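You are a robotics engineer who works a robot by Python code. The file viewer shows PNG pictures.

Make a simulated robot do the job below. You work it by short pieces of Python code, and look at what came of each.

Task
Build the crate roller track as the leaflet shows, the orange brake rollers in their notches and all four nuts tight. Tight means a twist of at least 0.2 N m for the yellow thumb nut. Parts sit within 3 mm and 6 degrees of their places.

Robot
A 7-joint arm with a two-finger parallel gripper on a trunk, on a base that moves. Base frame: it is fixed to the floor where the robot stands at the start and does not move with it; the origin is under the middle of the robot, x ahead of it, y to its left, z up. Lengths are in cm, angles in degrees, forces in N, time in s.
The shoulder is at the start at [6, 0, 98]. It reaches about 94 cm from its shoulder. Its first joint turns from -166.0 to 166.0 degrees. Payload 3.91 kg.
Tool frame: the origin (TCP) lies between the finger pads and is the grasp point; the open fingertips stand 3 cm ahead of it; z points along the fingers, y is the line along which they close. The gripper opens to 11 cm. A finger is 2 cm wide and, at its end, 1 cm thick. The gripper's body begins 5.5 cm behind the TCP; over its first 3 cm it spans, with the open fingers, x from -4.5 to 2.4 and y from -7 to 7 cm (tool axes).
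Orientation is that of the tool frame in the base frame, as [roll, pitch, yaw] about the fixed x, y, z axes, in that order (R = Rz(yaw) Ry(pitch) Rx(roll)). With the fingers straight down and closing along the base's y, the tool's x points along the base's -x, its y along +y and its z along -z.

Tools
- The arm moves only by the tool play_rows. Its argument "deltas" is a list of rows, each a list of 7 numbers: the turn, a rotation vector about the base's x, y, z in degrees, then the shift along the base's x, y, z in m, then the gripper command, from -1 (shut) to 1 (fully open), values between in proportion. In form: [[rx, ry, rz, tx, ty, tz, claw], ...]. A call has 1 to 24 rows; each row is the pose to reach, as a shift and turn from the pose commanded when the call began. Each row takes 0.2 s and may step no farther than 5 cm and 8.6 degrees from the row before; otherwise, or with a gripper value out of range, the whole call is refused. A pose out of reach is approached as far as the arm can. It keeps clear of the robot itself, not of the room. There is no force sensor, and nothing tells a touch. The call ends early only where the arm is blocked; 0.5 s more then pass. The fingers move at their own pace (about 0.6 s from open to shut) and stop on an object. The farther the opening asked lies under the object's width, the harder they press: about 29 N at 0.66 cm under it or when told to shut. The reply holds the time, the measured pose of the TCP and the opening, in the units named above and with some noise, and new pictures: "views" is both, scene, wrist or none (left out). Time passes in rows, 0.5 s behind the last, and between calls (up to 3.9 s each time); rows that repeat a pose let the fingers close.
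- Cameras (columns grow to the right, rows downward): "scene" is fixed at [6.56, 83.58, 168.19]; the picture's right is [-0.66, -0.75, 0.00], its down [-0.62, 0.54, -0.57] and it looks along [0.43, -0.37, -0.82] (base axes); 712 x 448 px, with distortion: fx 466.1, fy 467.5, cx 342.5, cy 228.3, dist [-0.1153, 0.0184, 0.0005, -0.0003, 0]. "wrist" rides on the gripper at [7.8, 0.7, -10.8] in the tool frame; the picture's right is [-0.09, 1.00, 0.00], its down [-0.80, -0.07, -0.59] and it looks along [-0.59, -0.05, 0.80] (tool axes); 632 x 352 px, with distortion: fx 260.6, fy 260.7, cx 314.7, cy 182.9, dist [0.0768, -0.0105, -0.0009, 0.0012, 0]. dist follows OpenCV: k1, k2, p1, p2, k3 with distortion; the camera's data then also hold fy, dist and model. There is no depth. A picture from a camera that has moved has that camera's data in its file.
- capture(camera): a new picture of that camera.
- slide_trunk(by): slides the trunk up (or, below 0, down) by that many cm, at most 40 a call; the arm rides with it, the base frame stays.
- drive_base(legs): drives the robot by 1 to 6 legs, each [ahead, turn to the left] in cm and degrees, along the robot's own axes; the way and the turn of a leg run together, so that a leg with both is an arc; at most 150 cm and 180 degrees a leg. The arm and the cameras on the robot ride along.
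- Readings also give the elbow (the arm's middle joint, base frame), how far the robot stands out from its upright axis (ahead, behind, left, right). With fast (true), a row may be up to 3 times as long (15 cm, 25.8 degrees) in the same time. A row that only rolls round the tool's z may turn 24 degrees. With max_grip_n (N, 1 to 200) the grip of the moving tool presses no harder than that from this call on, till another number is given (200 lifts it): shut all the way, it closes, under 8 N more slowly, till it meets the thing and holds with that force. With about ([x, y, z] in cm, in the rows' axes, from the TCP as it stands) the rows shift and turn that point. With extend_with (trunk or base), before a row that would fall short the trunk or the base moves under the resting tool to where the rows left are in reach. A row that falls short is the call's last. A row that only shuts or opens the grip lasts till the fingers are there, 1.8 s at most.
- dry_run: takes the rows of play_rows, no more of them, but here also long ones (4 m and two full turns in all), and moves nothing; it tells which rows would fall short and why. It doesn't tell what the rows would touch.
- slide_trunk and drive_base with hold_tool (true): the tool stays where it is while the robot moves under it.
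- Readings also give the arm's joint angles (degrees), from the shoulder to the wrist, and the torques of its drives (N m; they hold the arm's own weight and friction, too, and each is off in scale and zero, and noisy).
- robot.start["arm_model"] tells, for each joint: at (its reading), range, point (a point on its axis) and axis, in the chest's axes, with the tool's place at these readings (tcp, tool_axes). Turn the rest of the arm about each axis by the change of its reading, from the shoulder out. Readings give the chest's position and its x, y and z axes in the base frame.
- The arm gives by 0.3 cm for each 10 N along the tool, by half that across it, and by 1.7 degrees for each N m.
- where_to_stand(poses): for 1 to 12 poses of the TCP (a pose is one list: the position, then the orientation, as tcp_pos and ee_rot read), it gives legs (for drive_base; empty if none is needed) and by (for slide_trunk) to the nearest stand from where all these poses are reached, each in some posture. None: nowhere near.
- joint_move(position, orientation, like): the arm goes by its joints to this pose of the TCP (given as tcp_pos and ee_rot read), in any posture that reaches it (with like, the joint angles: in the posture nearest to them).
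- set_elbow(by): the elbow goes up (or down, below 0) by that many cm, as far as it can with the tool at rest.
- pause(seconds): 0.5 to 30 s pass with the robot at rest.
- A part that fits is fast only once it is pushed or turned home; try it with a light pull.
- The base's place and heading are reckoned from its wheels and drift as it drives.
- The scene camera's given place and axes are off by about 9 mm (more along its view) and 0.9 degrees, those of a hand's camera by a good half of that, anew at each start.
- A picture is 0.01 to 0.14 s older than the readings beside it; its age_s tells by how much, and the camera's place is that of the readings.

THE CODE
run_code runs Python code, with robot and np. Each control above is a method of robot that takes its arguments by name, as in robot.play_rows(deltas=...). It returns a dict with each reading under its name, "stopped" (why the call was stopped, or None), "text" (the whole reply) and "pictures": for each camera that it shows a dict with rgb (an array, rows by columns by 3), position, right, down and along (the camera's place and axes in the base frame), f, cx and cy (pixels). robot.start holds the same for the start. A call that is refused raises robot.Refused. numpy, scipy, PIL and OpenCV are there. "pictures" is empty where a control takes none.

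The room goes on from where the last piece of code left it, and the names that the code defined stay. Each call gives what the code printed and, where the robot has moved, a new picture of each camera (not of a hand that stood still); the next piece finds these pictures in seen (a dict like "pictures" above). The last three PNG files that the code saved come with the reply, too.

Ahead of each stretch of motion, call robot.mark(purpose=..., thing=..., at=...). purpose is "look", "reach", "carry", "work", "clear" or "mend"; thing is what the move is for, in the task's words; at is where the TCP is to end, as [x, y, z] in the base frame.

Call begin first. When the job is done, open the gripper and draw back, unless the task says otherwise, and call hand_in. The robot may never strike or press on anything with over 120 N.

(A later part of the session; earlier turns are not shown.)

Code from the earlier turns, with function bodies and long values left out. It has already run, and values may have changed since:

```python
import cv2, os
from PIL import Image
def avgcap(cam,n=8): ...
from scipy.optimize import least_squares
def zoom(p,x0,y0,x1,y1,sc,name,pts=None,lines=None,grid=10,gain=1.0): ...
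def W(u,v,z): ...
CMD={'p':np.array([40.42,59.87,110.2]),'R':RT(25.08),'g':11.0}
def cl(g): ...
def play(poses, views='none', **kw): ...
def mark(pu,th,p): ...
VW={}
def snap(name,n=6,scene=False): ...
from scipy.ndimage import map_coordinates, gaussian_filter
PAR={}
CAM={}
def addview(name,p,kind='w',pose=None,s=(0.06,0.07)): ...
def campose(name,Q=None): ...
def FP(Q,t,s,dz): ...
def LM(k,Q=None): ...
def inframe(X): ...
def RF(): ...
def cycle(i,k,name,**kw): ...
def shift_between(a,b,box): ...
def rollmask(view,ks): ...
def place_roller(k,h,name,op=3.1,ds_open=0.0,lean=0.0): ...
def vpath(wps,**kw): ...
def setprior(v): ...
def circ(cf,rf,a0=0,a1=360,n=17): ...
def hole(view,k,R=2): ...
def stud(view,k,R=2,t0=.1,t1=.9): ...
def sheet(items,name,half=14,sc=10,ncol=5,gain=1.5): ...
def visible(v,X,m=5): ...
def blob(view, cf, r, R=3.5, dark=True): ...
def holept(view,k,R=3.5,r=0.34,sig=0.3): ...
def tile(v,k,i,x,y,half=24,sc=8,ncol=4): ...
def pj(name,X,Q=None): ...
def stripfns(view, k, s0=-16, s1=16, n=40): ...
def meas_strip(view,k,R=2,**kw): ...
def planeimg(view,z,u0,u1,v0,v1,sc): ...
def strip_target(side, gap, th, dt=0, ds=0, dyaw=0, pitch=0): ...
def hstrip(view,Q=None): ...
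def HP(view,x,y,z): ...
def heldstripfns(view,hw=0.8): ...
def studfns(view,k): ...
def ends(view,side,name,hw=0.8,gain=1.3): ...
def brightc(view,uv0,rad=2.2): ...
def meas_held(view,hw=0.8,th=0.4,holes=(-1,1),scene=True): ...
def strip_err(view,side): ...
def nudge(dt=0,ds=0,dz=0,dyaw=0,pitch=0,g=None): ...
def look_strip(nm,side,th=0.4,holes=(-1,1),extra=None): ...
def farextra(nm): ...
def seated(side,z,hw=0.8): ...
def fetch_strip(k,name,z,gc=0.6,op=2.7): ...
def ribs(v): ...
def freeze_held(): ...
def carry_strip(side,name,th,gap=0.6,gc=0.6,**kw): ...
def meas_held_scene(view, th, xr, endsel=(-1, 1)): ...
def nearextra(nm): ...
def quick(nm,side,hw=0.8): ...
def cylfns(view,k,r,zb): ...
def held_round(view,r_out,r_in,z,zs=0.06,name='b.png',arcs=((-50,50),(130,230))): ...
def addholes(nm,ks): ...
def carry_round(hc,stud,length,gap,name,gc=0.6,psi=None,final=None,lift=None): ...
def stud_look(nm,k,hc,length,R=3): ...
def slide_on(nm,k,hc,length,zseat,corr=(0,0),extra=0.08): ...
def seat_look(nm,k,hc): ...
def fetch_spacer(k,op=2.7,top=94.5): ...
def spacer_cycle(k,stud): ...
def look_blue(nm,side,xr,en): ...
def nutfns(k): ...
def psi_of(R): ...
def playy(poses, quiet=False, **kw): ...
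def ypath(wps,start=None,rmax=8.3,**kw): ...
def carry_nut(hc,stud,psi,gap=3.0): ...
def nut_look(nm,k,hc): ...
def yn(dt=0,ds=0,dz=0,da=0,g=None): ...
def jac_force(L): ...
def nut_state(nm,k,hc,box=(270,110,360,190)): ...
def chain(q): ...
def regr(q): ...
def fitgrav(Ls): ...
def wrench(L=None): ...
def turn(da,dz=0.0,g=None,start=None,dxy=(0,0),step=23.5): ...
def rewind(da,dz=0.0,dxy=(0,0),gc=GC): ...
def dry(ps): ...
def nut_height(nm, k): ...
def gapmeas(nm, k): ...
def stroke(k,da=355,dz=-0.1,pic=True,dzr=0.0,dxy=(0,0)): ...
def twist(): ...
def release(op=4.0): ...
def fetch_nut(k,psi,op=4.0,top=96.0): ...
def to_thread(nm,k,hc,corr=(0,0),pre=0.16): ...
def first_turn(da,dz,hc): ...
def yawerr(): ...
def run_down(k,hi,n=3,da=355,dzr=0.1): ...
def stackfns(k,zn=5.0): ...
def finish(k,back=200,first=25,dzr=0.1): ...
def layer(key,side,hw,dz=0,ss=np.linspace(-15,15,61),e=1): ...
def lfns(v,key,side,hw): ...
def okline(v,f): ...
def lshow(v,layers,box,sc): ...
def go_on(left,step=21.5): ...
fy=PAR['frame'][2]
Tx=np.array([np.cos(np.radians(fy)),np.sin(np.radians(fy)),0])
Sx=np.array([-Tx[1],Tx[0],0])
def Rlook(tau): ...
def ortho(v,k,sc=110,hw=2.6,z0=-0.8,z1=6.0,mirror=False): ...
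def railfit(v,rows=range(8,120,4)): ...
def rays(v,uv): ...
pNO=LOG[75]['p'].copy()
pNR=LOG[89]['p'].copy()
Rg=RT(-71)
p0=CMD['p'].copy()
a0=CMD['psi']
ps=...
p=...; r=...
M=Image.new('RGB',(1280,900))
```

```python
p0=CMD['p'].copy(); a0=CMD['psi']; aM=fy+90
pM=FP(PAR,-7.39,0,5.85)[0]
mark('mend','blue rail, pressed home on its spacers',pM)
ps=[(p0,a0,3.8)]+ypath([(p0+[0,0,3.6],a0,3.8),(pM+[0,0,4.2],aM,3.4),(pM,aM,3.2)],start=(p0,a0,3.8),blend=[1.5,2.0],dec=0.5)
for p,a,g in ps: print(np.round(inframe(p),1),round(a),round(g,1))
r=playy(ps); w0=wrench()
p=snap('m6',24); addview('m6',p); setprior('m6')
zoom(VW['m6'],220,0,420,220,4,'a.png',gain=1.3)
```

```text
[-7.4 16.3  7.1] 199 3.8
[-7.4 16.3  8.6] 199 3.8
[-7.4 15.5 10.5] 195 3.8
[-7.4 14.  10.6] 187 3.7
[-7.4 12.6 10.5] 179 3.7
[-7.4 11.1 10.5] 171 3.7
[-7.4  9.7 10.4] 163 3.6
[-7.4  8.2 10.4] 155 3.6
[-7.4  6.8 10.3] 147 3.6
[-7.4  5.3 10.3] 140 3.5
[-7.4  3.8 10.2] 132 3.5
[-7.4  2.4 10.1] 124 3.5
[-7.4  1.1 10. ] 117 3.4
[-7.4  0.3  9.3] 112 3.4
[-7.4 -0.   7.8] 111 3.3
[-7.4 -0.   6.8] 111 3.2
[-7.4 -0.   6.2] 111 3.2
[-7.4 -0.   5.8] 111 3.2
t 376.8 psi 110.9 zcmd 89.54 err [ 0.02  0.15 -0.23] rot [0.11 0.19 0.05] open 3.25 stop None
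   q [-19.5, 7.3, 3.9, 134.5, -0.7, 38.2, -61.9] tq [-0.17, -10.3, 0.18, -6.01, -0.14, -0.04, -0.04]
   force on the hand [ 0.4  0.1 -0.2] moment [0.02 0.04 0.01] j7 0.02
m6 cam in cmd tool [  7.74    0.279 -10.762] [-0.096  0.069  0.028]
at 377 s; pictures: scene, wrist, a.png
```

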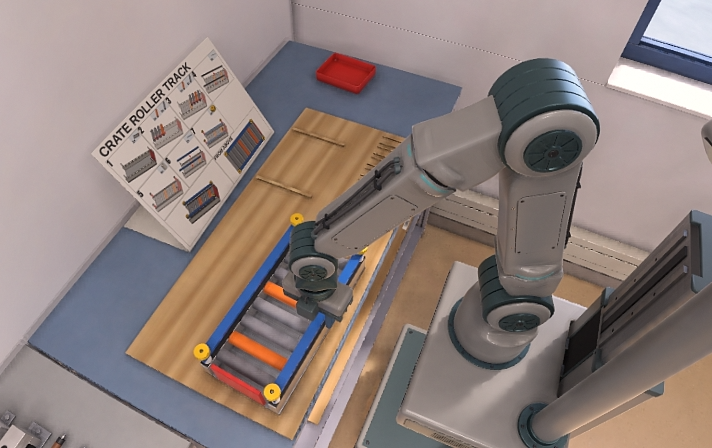

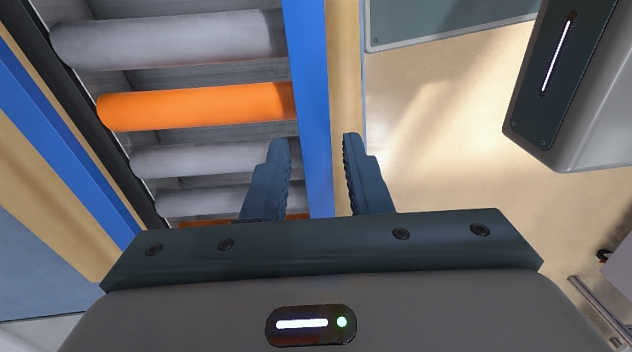

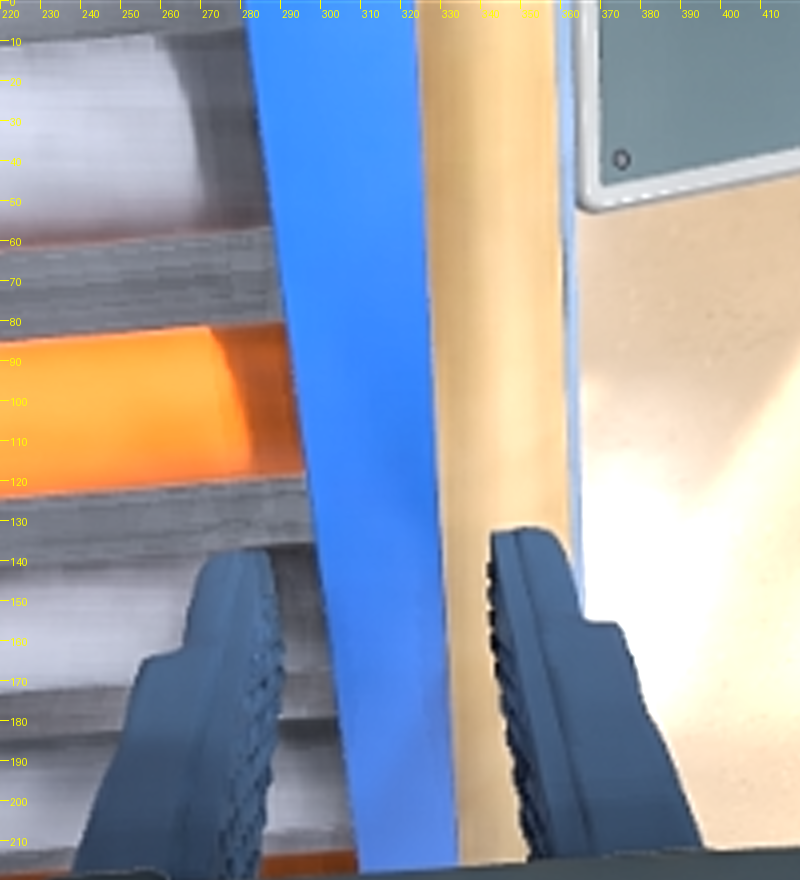

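```python
def raildepth(v):
    e=railfit(v); o,dl=rays(v,e[:,[1,0]]); _,dr=rays(v,e[:,[2,0]]); f=lambda d:(d/-d[:,2:3]*13.6)
    Lp,Rp=f(dl),f(dr); a=np.polyfit(Lp@Sx,Lp@Tx,1); b=np.polyfit(Rp@Sx,Rp@Tx,1); s0=np.mean(Lp@Sx)
    w=abs(np.polyval(a,s0)-np.polyval(b,s0)); return 13.6*1.8/w,(np.polyval(a,s0)+np.polyval(b,s0))/2*1.8/w
def camshift(v0,v1):
    # camera motion between two near views, from the rollers, far rail and floor
    I0=gaussian_filter(VW[v0]['rgbf'],(1,1,0)); I1=gaussian_filter(VW[v1]['rgbf'],(1,1,0))
    m=np.zeros((352,632),np.uint8); Z=np.zeros((352,632))
    for poly,z in (([(55,6),(250,6),(262,125),(225,210),(160,215),(50,40)],0.0),([(4,40),(4,110),(120,240),(135,222)],3.2),([(372,6),(530,6),(495,50),(372,60)],-70)):
        t=np.zeros_like(m); cv2.fillPoly(t,[np.array(poly)],1); m|=t; Z[t>0]=z
    g=np.hypot(*np.gradient(I0.mean(2))); yy,xx=np.nonzero((m>0)&(g>2.5)); o,d=rays(v0,np.c_[xx,yy]); X=o+d*((PAR['zt'][0]+Z[yy,xx]-o[2])/d[:,2])[:,None]
    key=CAM[v0]['key']; ref=I0[yy,xx]
    def res(x):
        Q=dict(PAR); Q[key]=PAR[key]+x[:6]; uv=pj(v0,X,Q)
        return (np.array([map_coordinates(I1[...,k],[uv[:,1],uv[:,0]],order=1,mode='nearest') for k in range(3)]).T*x[6]-ref).ravel()
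    x0=np.r_[CAM[v1]['pose'][0]-CAM[v0]['pose'][0],0,0,0,1]; best=None
    for f in (0,.5,1):
        s=least_squares(res,np.r_[x0[:6]*f,1]+1e-3,loss='soft_l1',f_scale=3,diff_step=None,x_scale=[.1]*6+[.02])
        if best is None or s.cost<best.cost: best=s
    Q=dict(PAR); Q[key]=PAR[key]+best.x[:6]; dc=campose(v0,Q)[0]-o
    d0,t0=raildepth(v0); d1,t1=raildepth(v1)
    print(v1,'camera moved (t,s,z)',np.round([dc@Tx,dc@Sx,dc[2]],3),'rot',np.round(best.x[3:6],2),'rms %.1f'%np.sqrt(np.mean(best.fun**2)),'| rail depth change %.3f  => rail dz %.3f'%(d1-d0,dc[2]-(d1-d0)))
F=lambda dt,ds,dz,g=0.6:(pM+dt*Tx+ds*Sx+[0,0,dz],aM,g)
r=playy([F(0,0,0),F(0,0.08,-0.18),F(-0.08,0.16,-0.3),F(0.08,0.16,-0.35),F(0,0.1,-0.4)]); wrench()
p=snap('m7',24); addview('m7',p); setprior('m7'); camshift('m6','m7')
```

```text
t 378.3 psi 110.9 zcmd 89.14 err [0.01 0.09 0.15] rot [0.12 0.29 0.05] open 1.71 stop None
   q [-19.6, 7.7, 3.9, 134.4, -0.7, 38.1, -61.9] tq [0.99, -8.42, -0.65, -4.63, -0.41, -0.3, -0.06]
   force on the hand [-1.3  1.8  6.8] moment [-0.07  0.05 -0.  ] j7 -0.00
m7 cam in cmd tool [  7.63    0.241 -11.012] [-0.129  0.02   0.104]
m7 camera moved (t,s,z) [ 0.006  0.084 -0.158] rot [ 0.01 -0.01  0.01] rms 2.6 | rail depth change -0.003  => rail dz -0.154
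at 378 s; pictures: scene, wrist
```

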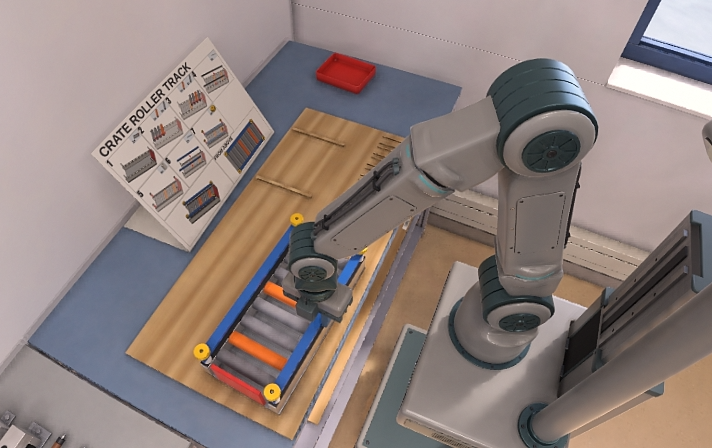

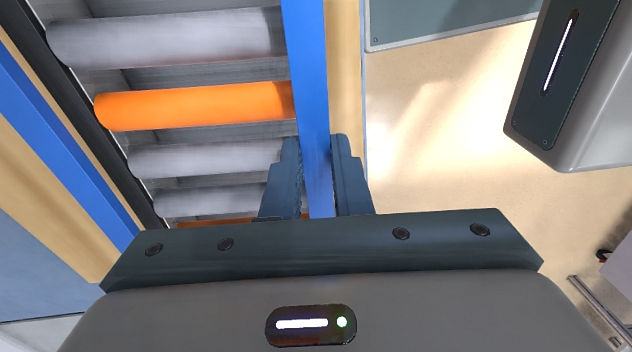

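```python
r=playy([F(0,0.09,-0.25,3.2)])
p=snap('m8',24); addview('m8',p); setprior('m8'); camshift('m6','m8')
```

```text
t 379.1 psi 110.9 zcmd 89.29 err [-0.15 -0.06 -0.06] rot [0.12 0.29 0.05] open 3.21 stop None
   q [-19.5, 7.5, 3.9, 134.7, -0.7, 38.0, -61.9] tq [-0.14, -10.44, 0.17, -6.03, -0.1, -0.01, -0.04]
m8 cam in cmd tool [  7.809   0.389 -10.862] [-0.163  0.026 -0.07 ]
m8 camera moved (t,s,z) [-0.045  0.026 -0.179] rot [-0.02  0.01 -0.  ] rms 2.7 | rail depth change -0.011  => rail dz -0.167
at 379 s; pictures: scene, wrist
```

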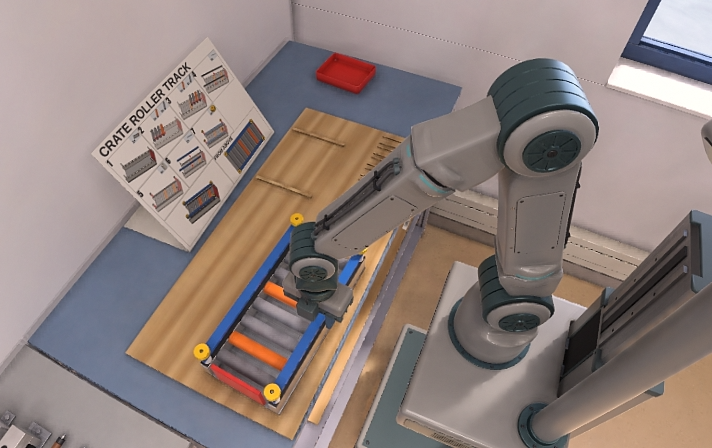

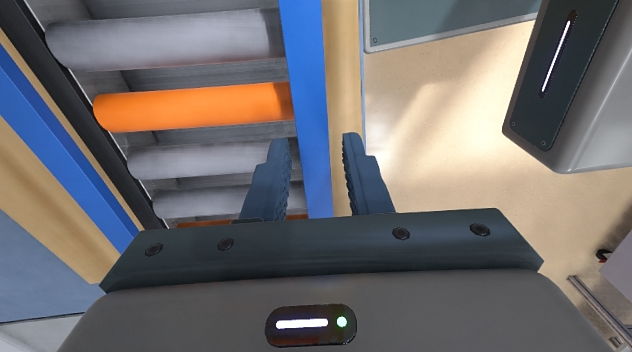

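```python
p0=CMD['p'].copy(); a0=CMD['psi']; pNR[2]=90.74
mark('work','yellow thumb nut, tightened on its stud',pNR)
ps=ypath([(p0+[0,0,4.4],a0+6,3.4),(pNR+[0,0,3.6],240.,3.9),(pNR,244.,3.9)],blend=[2.0,1.5],dec=0.5)
for p,a,g in ps: print(np.round(inframe(p),1),round(a),round(g,1))
r=playy(ps+[(pNR,244.,1.7)])
if not r['stopped'] and 2.35<r['opening']<2.7:
    r=playy(turn(-350,-0.1)); print('   TWIST %.2f yaw give %.2f'%(twist(),yawerr())); wrench()
    p=snap('m9',8); addview('m9',p); setprior('m9'); zoom(VW['m9'],280,100,352,190,10,'a.png',gain=1.4)
```

```text
[-7.4  0.1  7.2] 113 3.3
[-7.4  0.5  9.4] 119 3.4
[-7.4  1.5 10. ] 127 3.4
[-7.4  2.6 10.1] 136 3.5
[-7.4  3.6 10.1] 144 3.5
[-7.4  4.7 10.2] 152 3.5
[-7.4  5.8 10.2] 160 3.6
[-7.4  6.9 10.3] 168 3.6
[-7.4  8.  10.3] 177 3.6
[-7.4  9.  10.4] 185 3.7
[-7.4 10.1 10.4] 193 3.7
[-7.4 11.2 10.4] 201 3.7
[-7.4 12.3 10.5] 209 3.8
[-7.4 13.3 10.5] 218 3.8
[-7.4 14.4 10.6] 226 3.8
[-7.4 15.4 10.5] 234 3.9
[-7.4 16.  10.1] 239 3.9
[-7.4 16.3  9.2] 242 3.9
[-7.4 16.3  8.1] 243 3.9
[-7.4 16.3  7.5] 244 3.9
[-7.4 16.3  7.1] 244 3.9
t 384.4 psi 244.0 zcmd 90.74 err [-0.1  -0.    0.05] rot [-0.06  0.08  0.  ] open 2.39 stop None
   q [-24.5, 19.2, 21.6, 116.1, -9.8, 46.4, -167.0] tq [-0.2, -14.34, 1.24, -6.94, -0.09, -0.03, -0.05]
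t 388.0 psi -106.0 zcmd 90.64 err [-0.16 -0.03 -0.08] rot [-0.22  0.05  0.  ] open 2.39 stop None
   q [-84.1, 25.8, -50.4, 116.2, 25.9, 49.8, 150.4] tq [-0.1, -12.04, -2.54, -6.48, -0.04, -0.19, 0.0]
   TWIST 0.06 yaw give 0.00
   force on the hand [ 0.1 -0.9  1.8] moment [0.16 0.08 0.04] j7 0.06
m9 cam in cmd tool [  8.002   0.906 -10.77 ] [-0.185 -0.128  0.061]
at 388 s; pictures: scene, wrist, a.png
```

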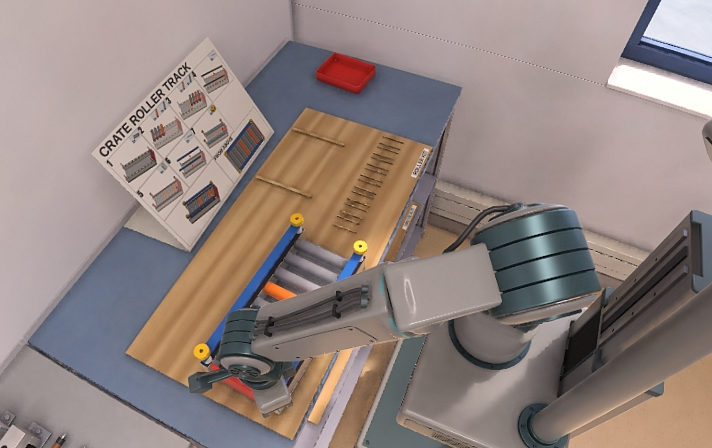

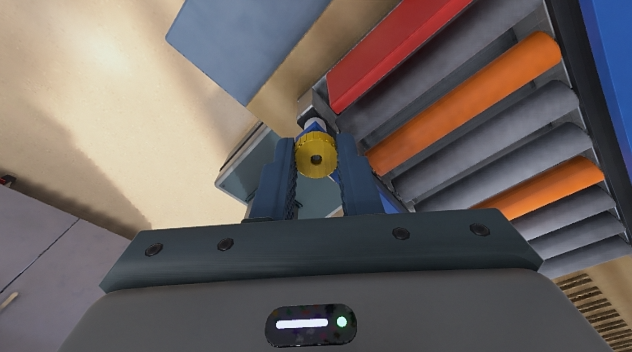

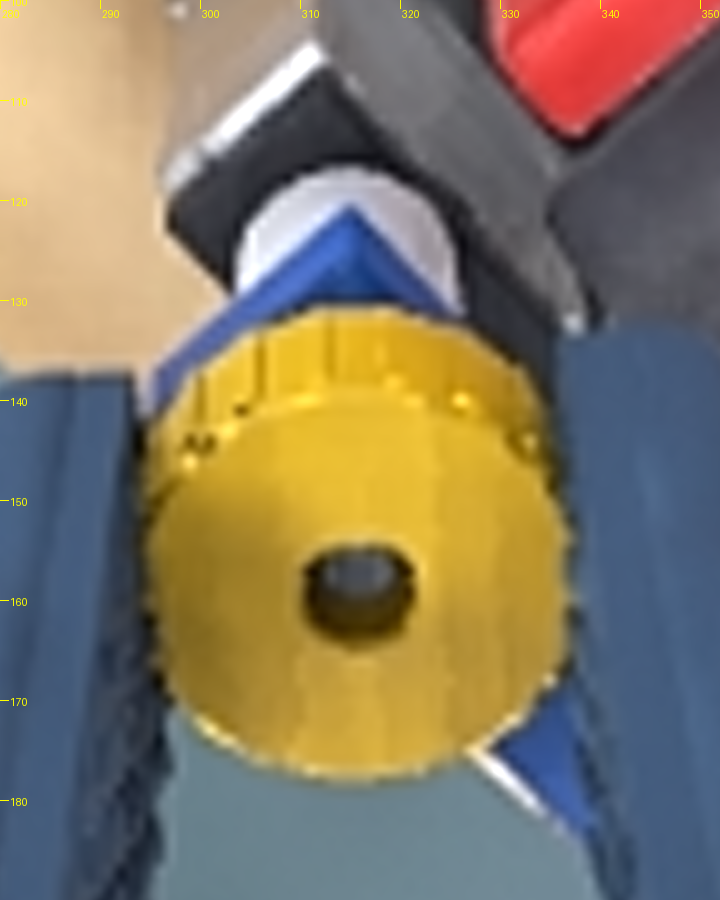

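```python
rewind(360,gc=1.7)
r=playy(turn(-205,-0.057)); tw=twist(); print('   TWIST %.2f yaw give %.2f'%(tw,yawerr()))
left=155
if tw<0.33 and not r['stopped']: left=go_on(155,step=22.2)
p=snap('m10',8); addview('m10',p); setprior('m10'); zoom(VW['m10'],280,100,352,190,10,'a.png',gain=1.4)
```

```text
t 393.6 psi 254.0 zcmd 90.64 err [-0.05  0.02  0.05] rot [-0.13 -0.15  0.3 ] open 2.38 stop None
   q [-16.0, 20.7, 31.9, 116.3, -15.1, 46.9, -172.5] tq [-0.27, -14.58, 2.01, -7.81, -0.11, -0.05, -0.04]
t 396.0 psi 49.0 zcmd 90.58 err [-0.02 -0.02 -0.1 ] rot [ 0.13 -0.05 -0.1 ] open 2.38 stop None
   q [-49.3, 18.4, -7.6, 116.4, 3.5, 45.3, 15.7] tq [-0.1, -15.91, -0.04, -8.36, 0.07, -0.17, -0.03]
   TWIST 0.03 yaw give -0.10
t 396.7 psi 26.8 zcmd 90.58 err [-0.03 -0.03 -0.1 ] rot [0.2  0.01 0.1 ] open 2.38 stop None
   q [-52.6, 18.5, -11.5, 116.4, 5.2, 45.4, 36.2] tq [-0.63, -15.37, -0.71, -8.37, 0.07, -0.1, 0.0]
   TWIST 0.06  yaw give 0.10  left 132
t 397.2 psi 4.6 zcmd 90.57 err [-0.03 -0.04 -0.1 ] rot [ 0.06 -0.13  0.1 ] open 2.38 stop None
   q [-56.1, 18.8, -15.6, 116.4, 7.0, 45.5, 56.7] tq [-0.33, -15.89, -0.9, -7.96, -0.02, -0.33, 0.11]
   TWIST 0.17  yaw give 0.10  left 110
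t 397.8 psi -17.6 zcmd 90.56 err [-0.04 -0.03 -0.09] rot [ 0.01 -0.14  0.6 ] open 2.39 stop None
   q [-59.5, 19.2, -19.6, 116.4, 8.8, 45.7, 76.8] tq [-0.08, -15.43, -1.18, -8.09, 0.18, -0.36, 0.26]
   TWIST 0.32  yaw give 0.60  left 88
t 398.4 psi -39.8 zcmd 90.56 err [-0.05  0.01 -0.08] rot [ 0.  -0.   0.8] open 2.5 stop None
   q [-65.1, 19.9, -26.3, 116.3, 12.0, 46.4, 96.0] tq [0.68, -15.45, -2.12, -7.69, 0.19, -0.36, 0.38]
   TWIST 0.43  yaw give 0.80  left 66
m10 cam in cmd tool [  7.763   0.954 -10.682] [-0.112 -0.039 -0.731]
at 398 s; pictures: scene, wrist, a.png
```

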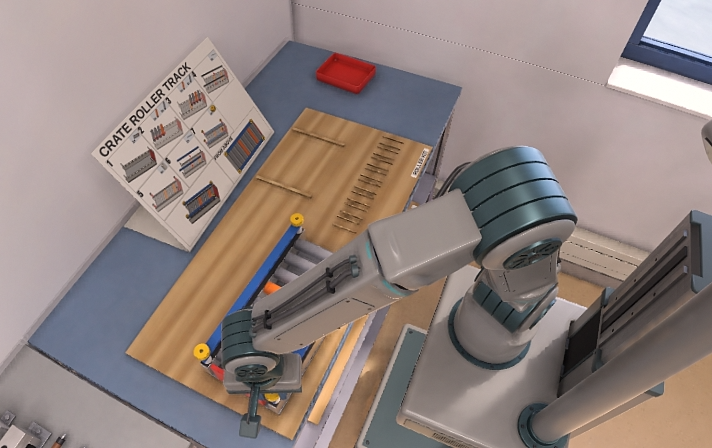

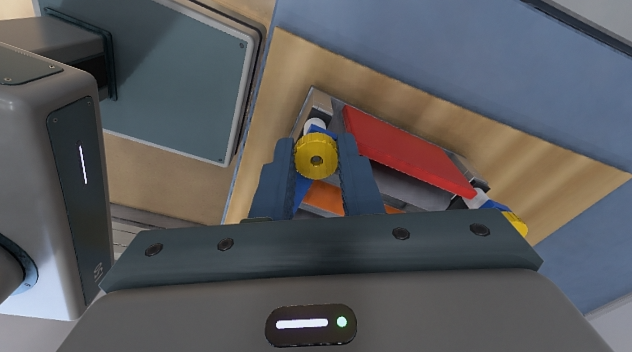

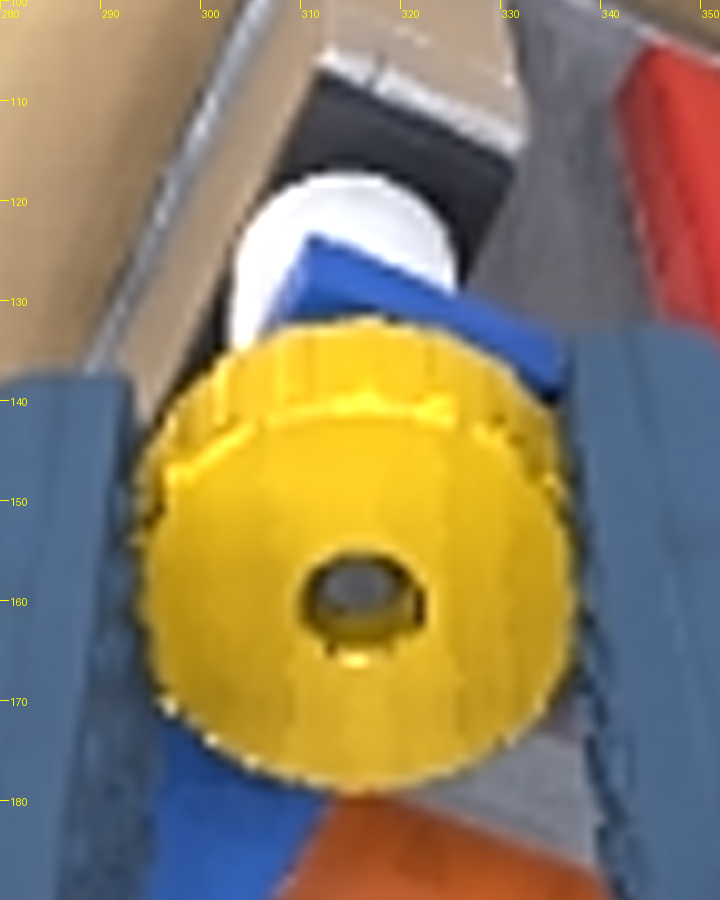

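```python
p0=CMD['p'].copy(); a0=CMD['psi']; pNO[2]=90.80
mark('work','yellow thumb nut, tightened on its stud',pNO)
base=ypath([(p0+[0,0,3.9],a0+4,3.9),(pNO+[0,0,3.8],a0+4+(195-a0-4)/2.2,3.9),(pNO,a0+4+(195-a0-4)/2.2+2,3.9)],start=(p0,a0,3.9),blend=[1.5,1.5],dec=0.5)
a1=base[-1][1]; ps=[(p0,a0,3.9)]+[(p,a0+(a-a0)*(199-a0)/(a1-a0),g) for p,a,g in base]
for p,a,g in ps: print(np.round(inframe(p),1),round(a),round(g,1))
try:
    r=playy(ps+[(pNO,199.,1.7)])
except robot.Refused as e:
    print('refused',e); r=None
```

```text
[-7.4 16.3  6.9] -40 3.9
[-7.4 16.3  8.4] -36 3.9
[-7.4 15.3 10.7] -25 3.9
[-7.4 12.8 10.8] -7 3.9
[-7.4 10.3 10.8] 10 3.9
[-7.4  7.8 10.8] 27 3.9
[-7.4  5.3 10.8] 45 3.9
[-7.4  2.8 10.8] 62 3.9
[-7.4  0.3 10.8] 79 3.9
[-7.4 -2.2 10.9] 97 3.9
[-7.4 -4.7 10.9] 114 3.9
[-7.4 -7.2 10.9] 131 3.9
[-7.4 -9.7 10.9] 149 3.9
[ -7.4 -12.2  10.9] 166 3.9
[ -7.4 -14.5  10.9] 182 3.9
[ -7.4 -15.9  10.6] 192 3.9
[ -7.4 -16.3   9.2] 197 3.9
[ -7.4 -16.3   8.1] 198 3.9
[ -7.4 -16.3   7.5] 199 3.9
[ -7.4 -16.3   7.1] 199 3.9
refused row 3 steps farther than a row can; nothing moved
at 398 s; pictures: scene, wrist
```

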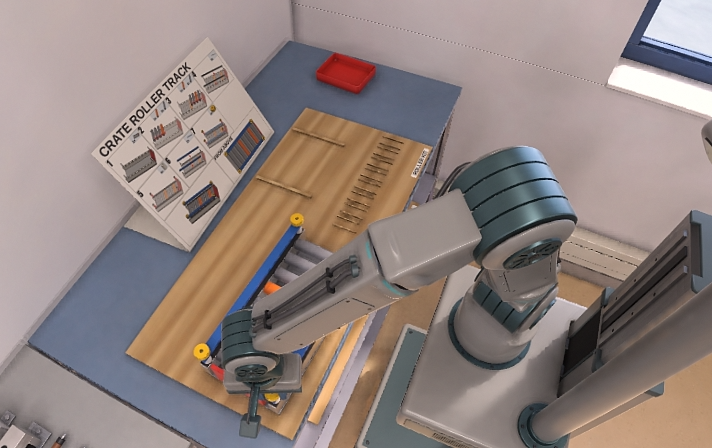

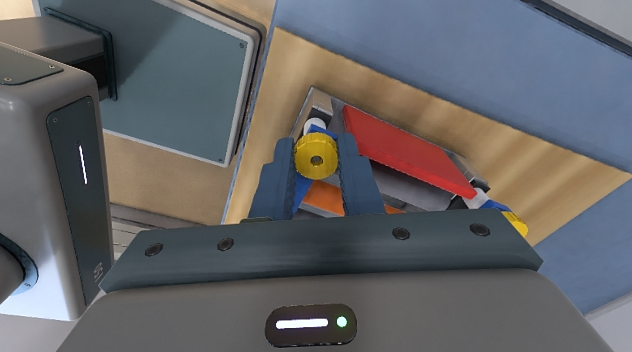

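```python
ps2=[(p0,a0,3.9),(p0+[0,0,1.3],a0+2,3.9),(p0+[0,0,2.9],a0+7,3.9)]+ps[2:16]+[(pNO+[0,0,3.2],196.,3.9)]+ps[16:]
print(len(ps2))
r=playy(ps2+[(pNO,199.,1.7)],fast=True)
if not r['stopped'] and 2.3<r['opening']<2.7:
    r=playy(turn(-349,-0.1)); print('   TWIST %.2f yaw give %.2f'%(twist(),yawerr())); wrench()
    p=snap('m11',8); addview('m11',p); setprior('m11'); zoom(VW['m11'],280,100,352,190,10,'a.png',gain=1.3)
```

```text
22
t 404.3 psi 199.0 zcmd 90.80 err [ 0.1  -0.06 -0.07] rot [0.11 0.09 0.3 ] open 2.42 stop None
   q [-94.0, -6.8, -97.1, 139.6, -10.6, 40.1, -169.1] tq [-0.19, 2.65, 1.15, -5.77, -0.05, -0.18, -0.07]
t 407.8 psi -150.0 zcmd 90.70 err [ 0.02  0.02 -0.08] rot [ 0.32 -0.17 -0.1 ] open 2.42 stop None
   q [-110.1, -2.1, -115.7, 139.8, -2.5, 39.2, 171.5] tq [0.51, 3.59, -0.02, -5.36, -0.05, 0.66, -0.12]
   TWIST -0.07 yaw give -0.10
   force on the hand [ 2.9  0.6 -0.8] moment [-0.19 -0.06 -0.06] j7 -0.06
m11 cam in cmd tool [  8.171   0.765 -10.77 ] [0.238 0.11  0.166]
at 408 s; pictures: scene, wrist, a.png
```

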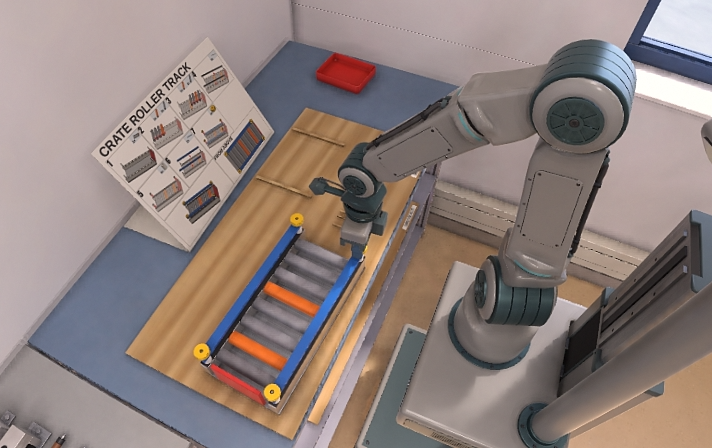

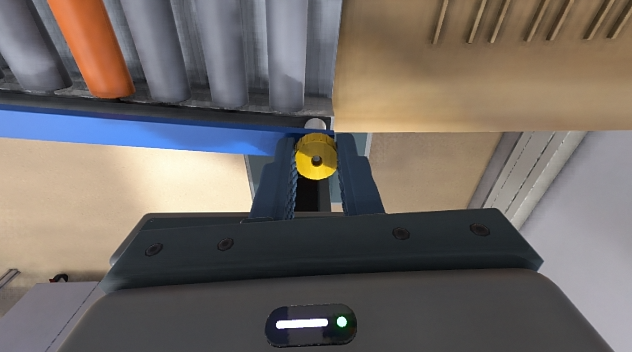

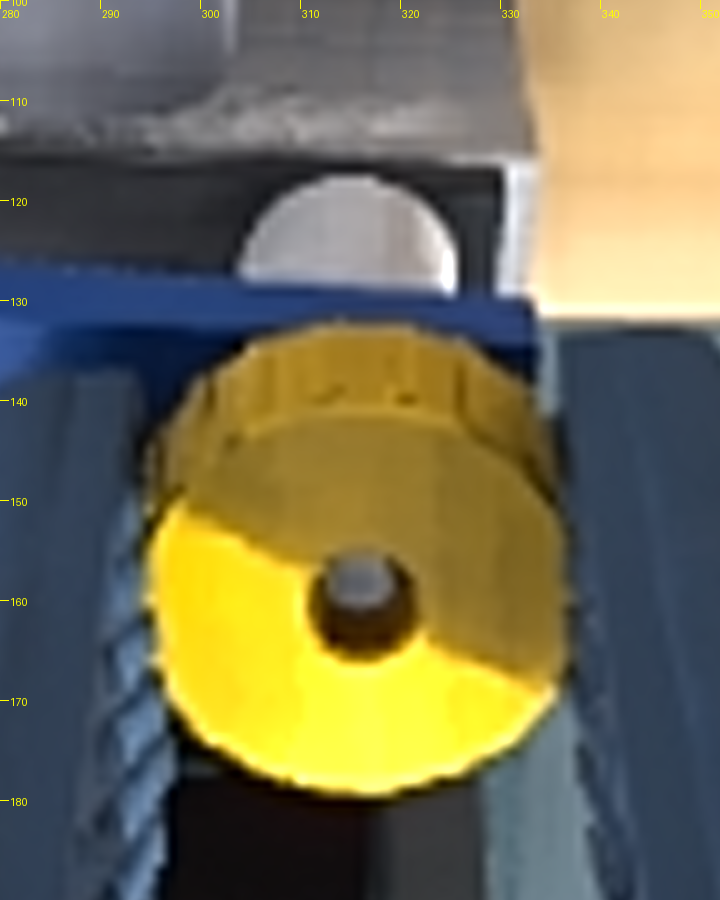

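```python
rows=[[0.,0.,float(a-CMD['psi'])]+[float(x) for x in (p-CMD['p'])/100]+[cl(3.6)] for p,a,g in turn(360)]
txt=robot.dry_run(deltas=rows)['text']; print(txt)
back=360 if 'every row is in reach' in txt else 315
rewind(back,gc=1.7)
r=playy(turn(-205,-0.057)); tw=twist(); print('   TWIST %.2f yaw give %.2f'%(tw,yawerr()))
left=back-205
if tw<0.33 and not r['stopped']: left=go_on(left,step=22.2)
p=snap('m12',8); addview('m12',p); setprior('m12'); zoom(VW['m12'],280,100,352,190,10,'a.png',gain=1.3)
```

```text
every row is in reach
t 413.0 psi 210.0 zcmd 90.70 err [-0.06  0.04 -0.11] rot [0.09 0.11 0.1 ] open 2.42 stop None
   q [-100.7, -62.7, -74.6, 139.8, -60.8, 78.6, -123.8] tq [-0.51, 13.45, 6.7, -4.18, -0.22, 0.09, 0.0]
t 415.5 psi 5.0 zcmd 90.64 err [-0.12  0.1  -0.07] rot [ 0.19 -0.07 -0.5 ] open 2.42 stop None
   q [-91.7, -9.2, -94.0, 139.9, -14.0, 40.3, 29.0] tq [0.25, 2.68, 1.35, -7.82, -0.11, -1.01, -0.07]
   TWIST -0.02 yaw give -0.50
t 416.2 psi -17.2 zcmd 90.64 err [-0.1   0.11 -0.08] rot [ 0.21  0.08 -0.5 ] open 2.42 stop None
   q [-95.9, -5.4, -100.0, 139.9, -8.0, 39.5, 45.0] tq [0.18, 2.79, 0.38, -8.49, -0.25, -0.89, -0.04]
   TWIST 0.01  yaw give -0.50  left 132
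t 416.7 psi -39.4 zcmd 90.63 err [-0.09  0.1  -0.07] rot [ 0.22 -0.    0.1 ] open 2.42 stop None
   q [-99.4, -3.8, -104.2, 139.9, -5.5, 39.3, 63.8] tq [0.76, 4.0, -0.65, -7.53, -0.61, -0.19, 0.09]
   TWIST 0.14  yaw give 0.10  left 110
t 417.3 psi -61.6 zcmd 90.62 err [-0.08  0.08 -0.07] rot [0.3  0.02 0.5 ] open 2.42 stop None
   q [-101.6, -3.4, -106.7, 139.9, -4.6, 39.2, 84.5] tq [0.75, 2.87, -0.26, -7.45, -0.08, -0.34, 0.24]
   TWIST 0.29  yaw give 0.50  left 88
t 418.2 psi -83.8 zcmd 90.62 err [-0.03 -0.12 -0.02] rot [-0.13 -0.06  0.4 ] open 2.51 stop None
   q [-103.5, -3.0, -108.6, 140.0, -4.8, 39.1, 107.2] tq [-0.35, 4.25, 0.57, -7.62, 0.37, -1.09, 0.25]
   TWIST 0.30  yaw give 0.40  left 66
t 418.8 psi -106.0 zcmd 90.61 err [-0.04 -0.03 -0.06] rot [-0.24  0.34  0.2 ] open 2.56 stop None
   q [-105.3, -3.3, -110.1, 139.9, -5.1, 39.3, 130.1] tq [0.12, 4.18, 0.25, -7.77, -0.03, -0.6, 0.03]
   TWIST 0.08  yaw give 0.20  left 44
t 419.3 psi -128.2 zcmd 90.61 err [-0.08 -0.06 -0.06] rot [0.17 0.32 0.8 ] open 2.52 stop None
   q [-105.9, -3.1, -111.1, 139.9, -4.3, 39.3, 150.7] tq [0.7, 3.81, -0.64, -7.92, -0.26, -0.89, 0.33]
   TWIST 0.39  yaw give 0.80  left 21
m12 cam in cmd tool [  7.939   0.737 -10.734] [ 0.272 -0.085 -0.773]
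at 419 s; pictures: scene, wrist, a.png
```

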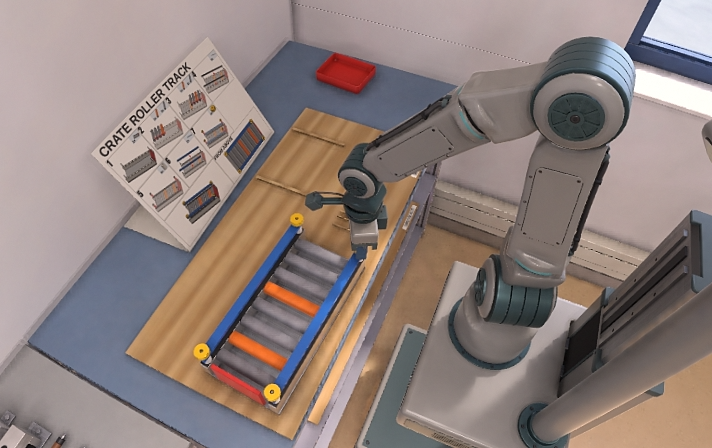

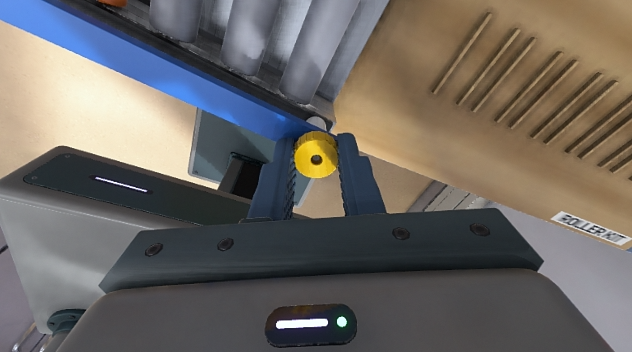

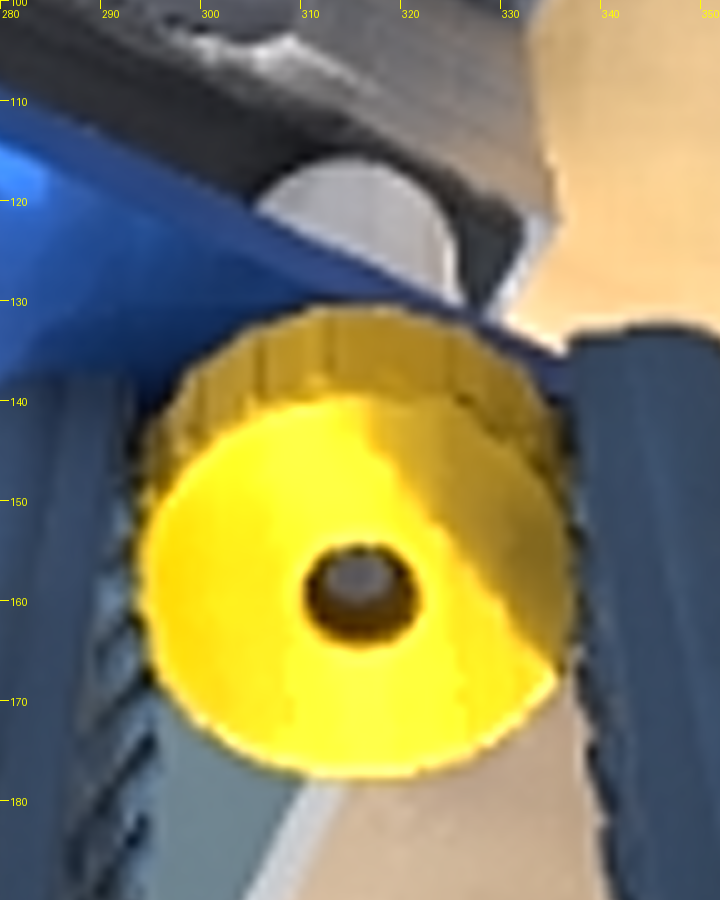

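```python
p0=CMD['p'].copy(); a0=CMD['psi']; pE=W(60,12,104)
mark('clear','yellow thumb nut',pE)
ps=[(p0,a0,4.0)]+ypath([(p0+[0,0,6.0],a0,5.0),(pE,a0+15,11.0)],start=(p0,a0,4.0),blend=[2.5],dec=0.5)
for p,a,g in ps: print(np.round(inframe(p),1),round(a),round(g,1))
r=playy(ps)
Sn=avgcap('scene',16); addview('Sn',Sn,'s')
sheet([('Sn',LM(k)+[0,0,3.5],stackfns(k),k) for k in ['FO','NO','FR','NR']],'a.png',half=15,sc=16,ncol=2,gain=1.1)
zoom(Sn,170,190,400,430,5,'b.png',gain=1.1)
p=snap('end',12); addview('end',p); setprior('end')
```

```text
[ -7.4 -16.3   6.9] -128 4.0
[ -7.4 -16.3   8.5] -128 4.3
[ -7.3 -16.6  12. ] -128 4.9
[ -6.4 -19.8  15. ] -124 6.7
[ -5.3 -23.2  17.1] -120 8.4
[ -4.6 -25.4  18.5] -117 9.5
[ -4.2 -26.8  19.3] -115 10.2
[ -3.9 -27.7  19.8] -114 10.6
[ -3.8 -28.2  20.1] -114 10.8
[ -3.7 -28.5  20.3] -113 11.0
t 422.0 psi -113.2 zcmd 104.00 err [-0.03 -0.21 -0.01] rot [0.  0.  0.1] open 10.97 stop None
   q [-95.6, 3.5, -123.9, 117.4, 3.3, 64.6, 108.6] tq [-0.18, 4.34, -0.25, -7.92, -0.1, -0.09, -0.01]
end cam in cmd tool [  7.969   1.055 -10.75 ] [ 0.014  0.052 -0.008]
at 422 s; pictures: scene, wrist, a.png, b.png
```

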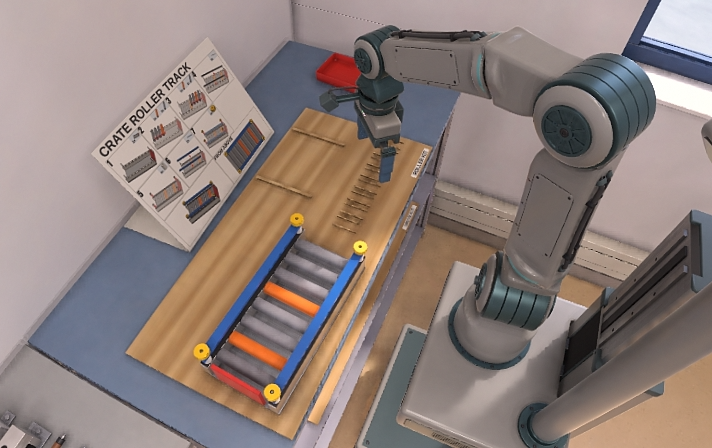

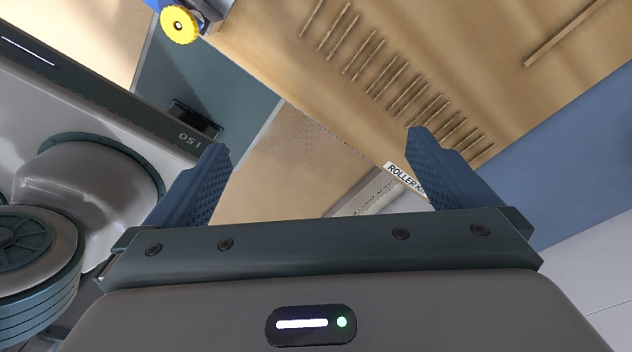

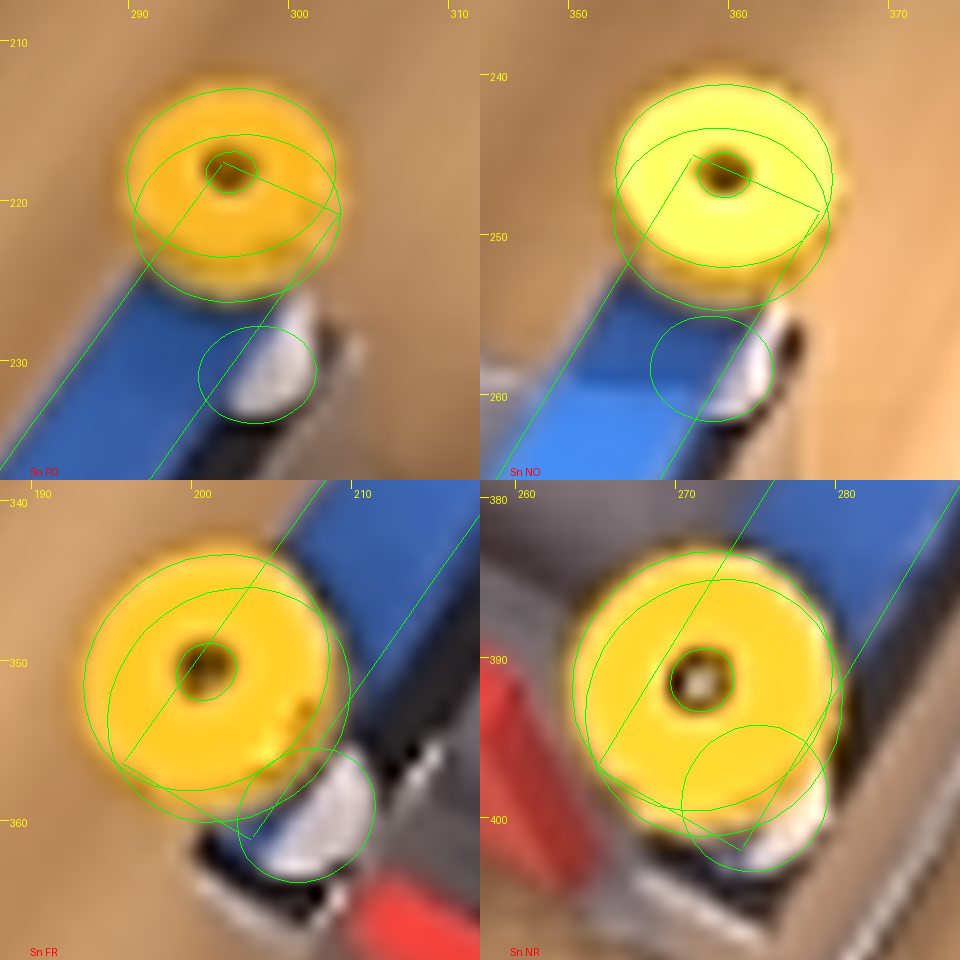

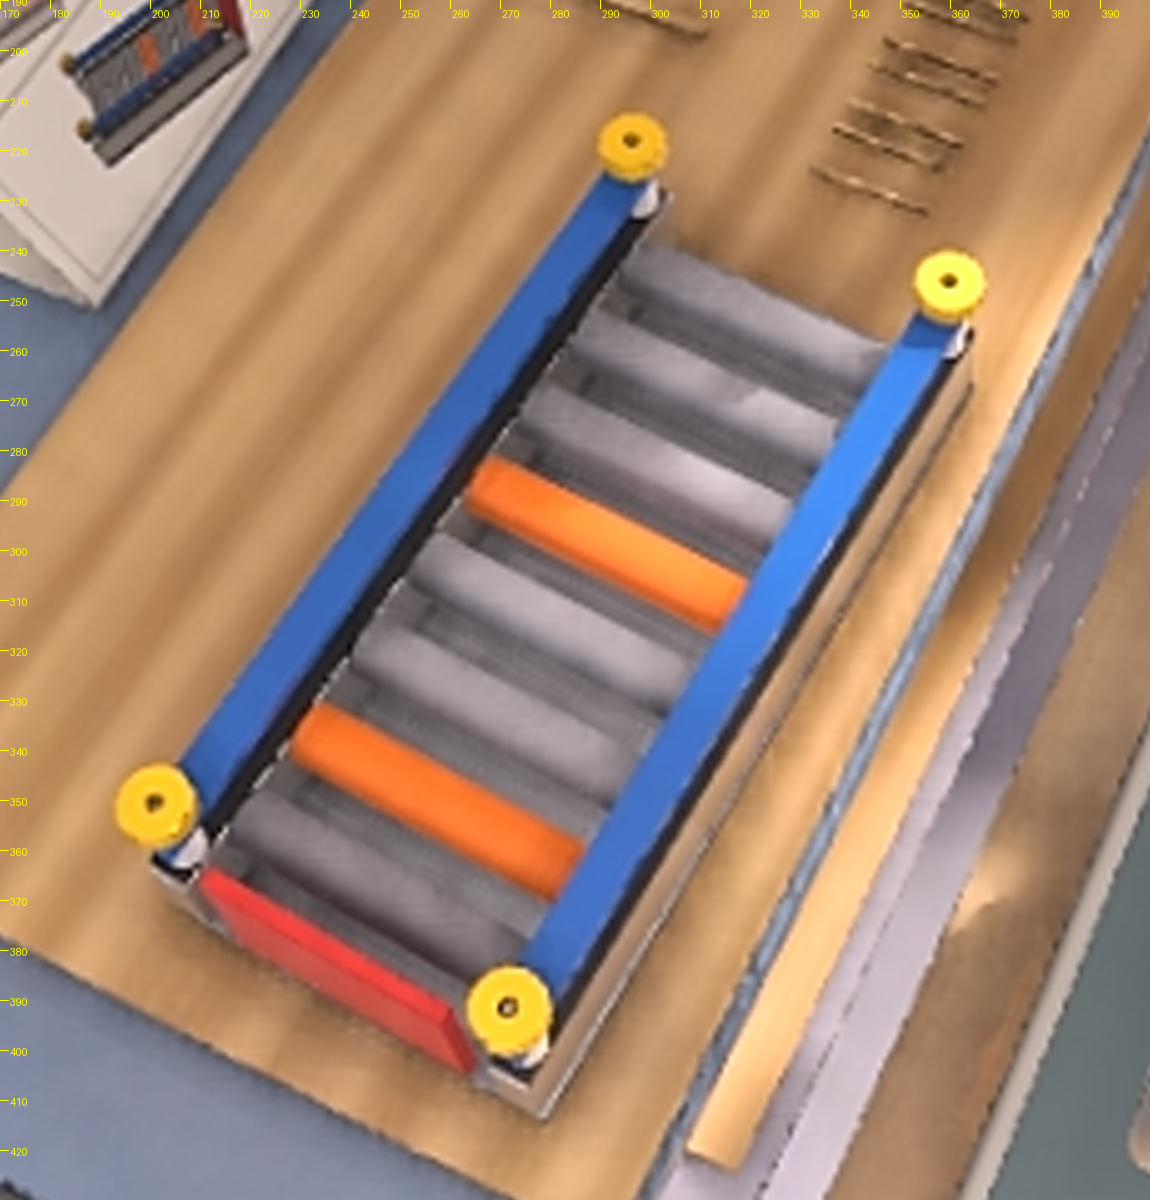

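Request:
hand_in()

```text
Handed in.
```

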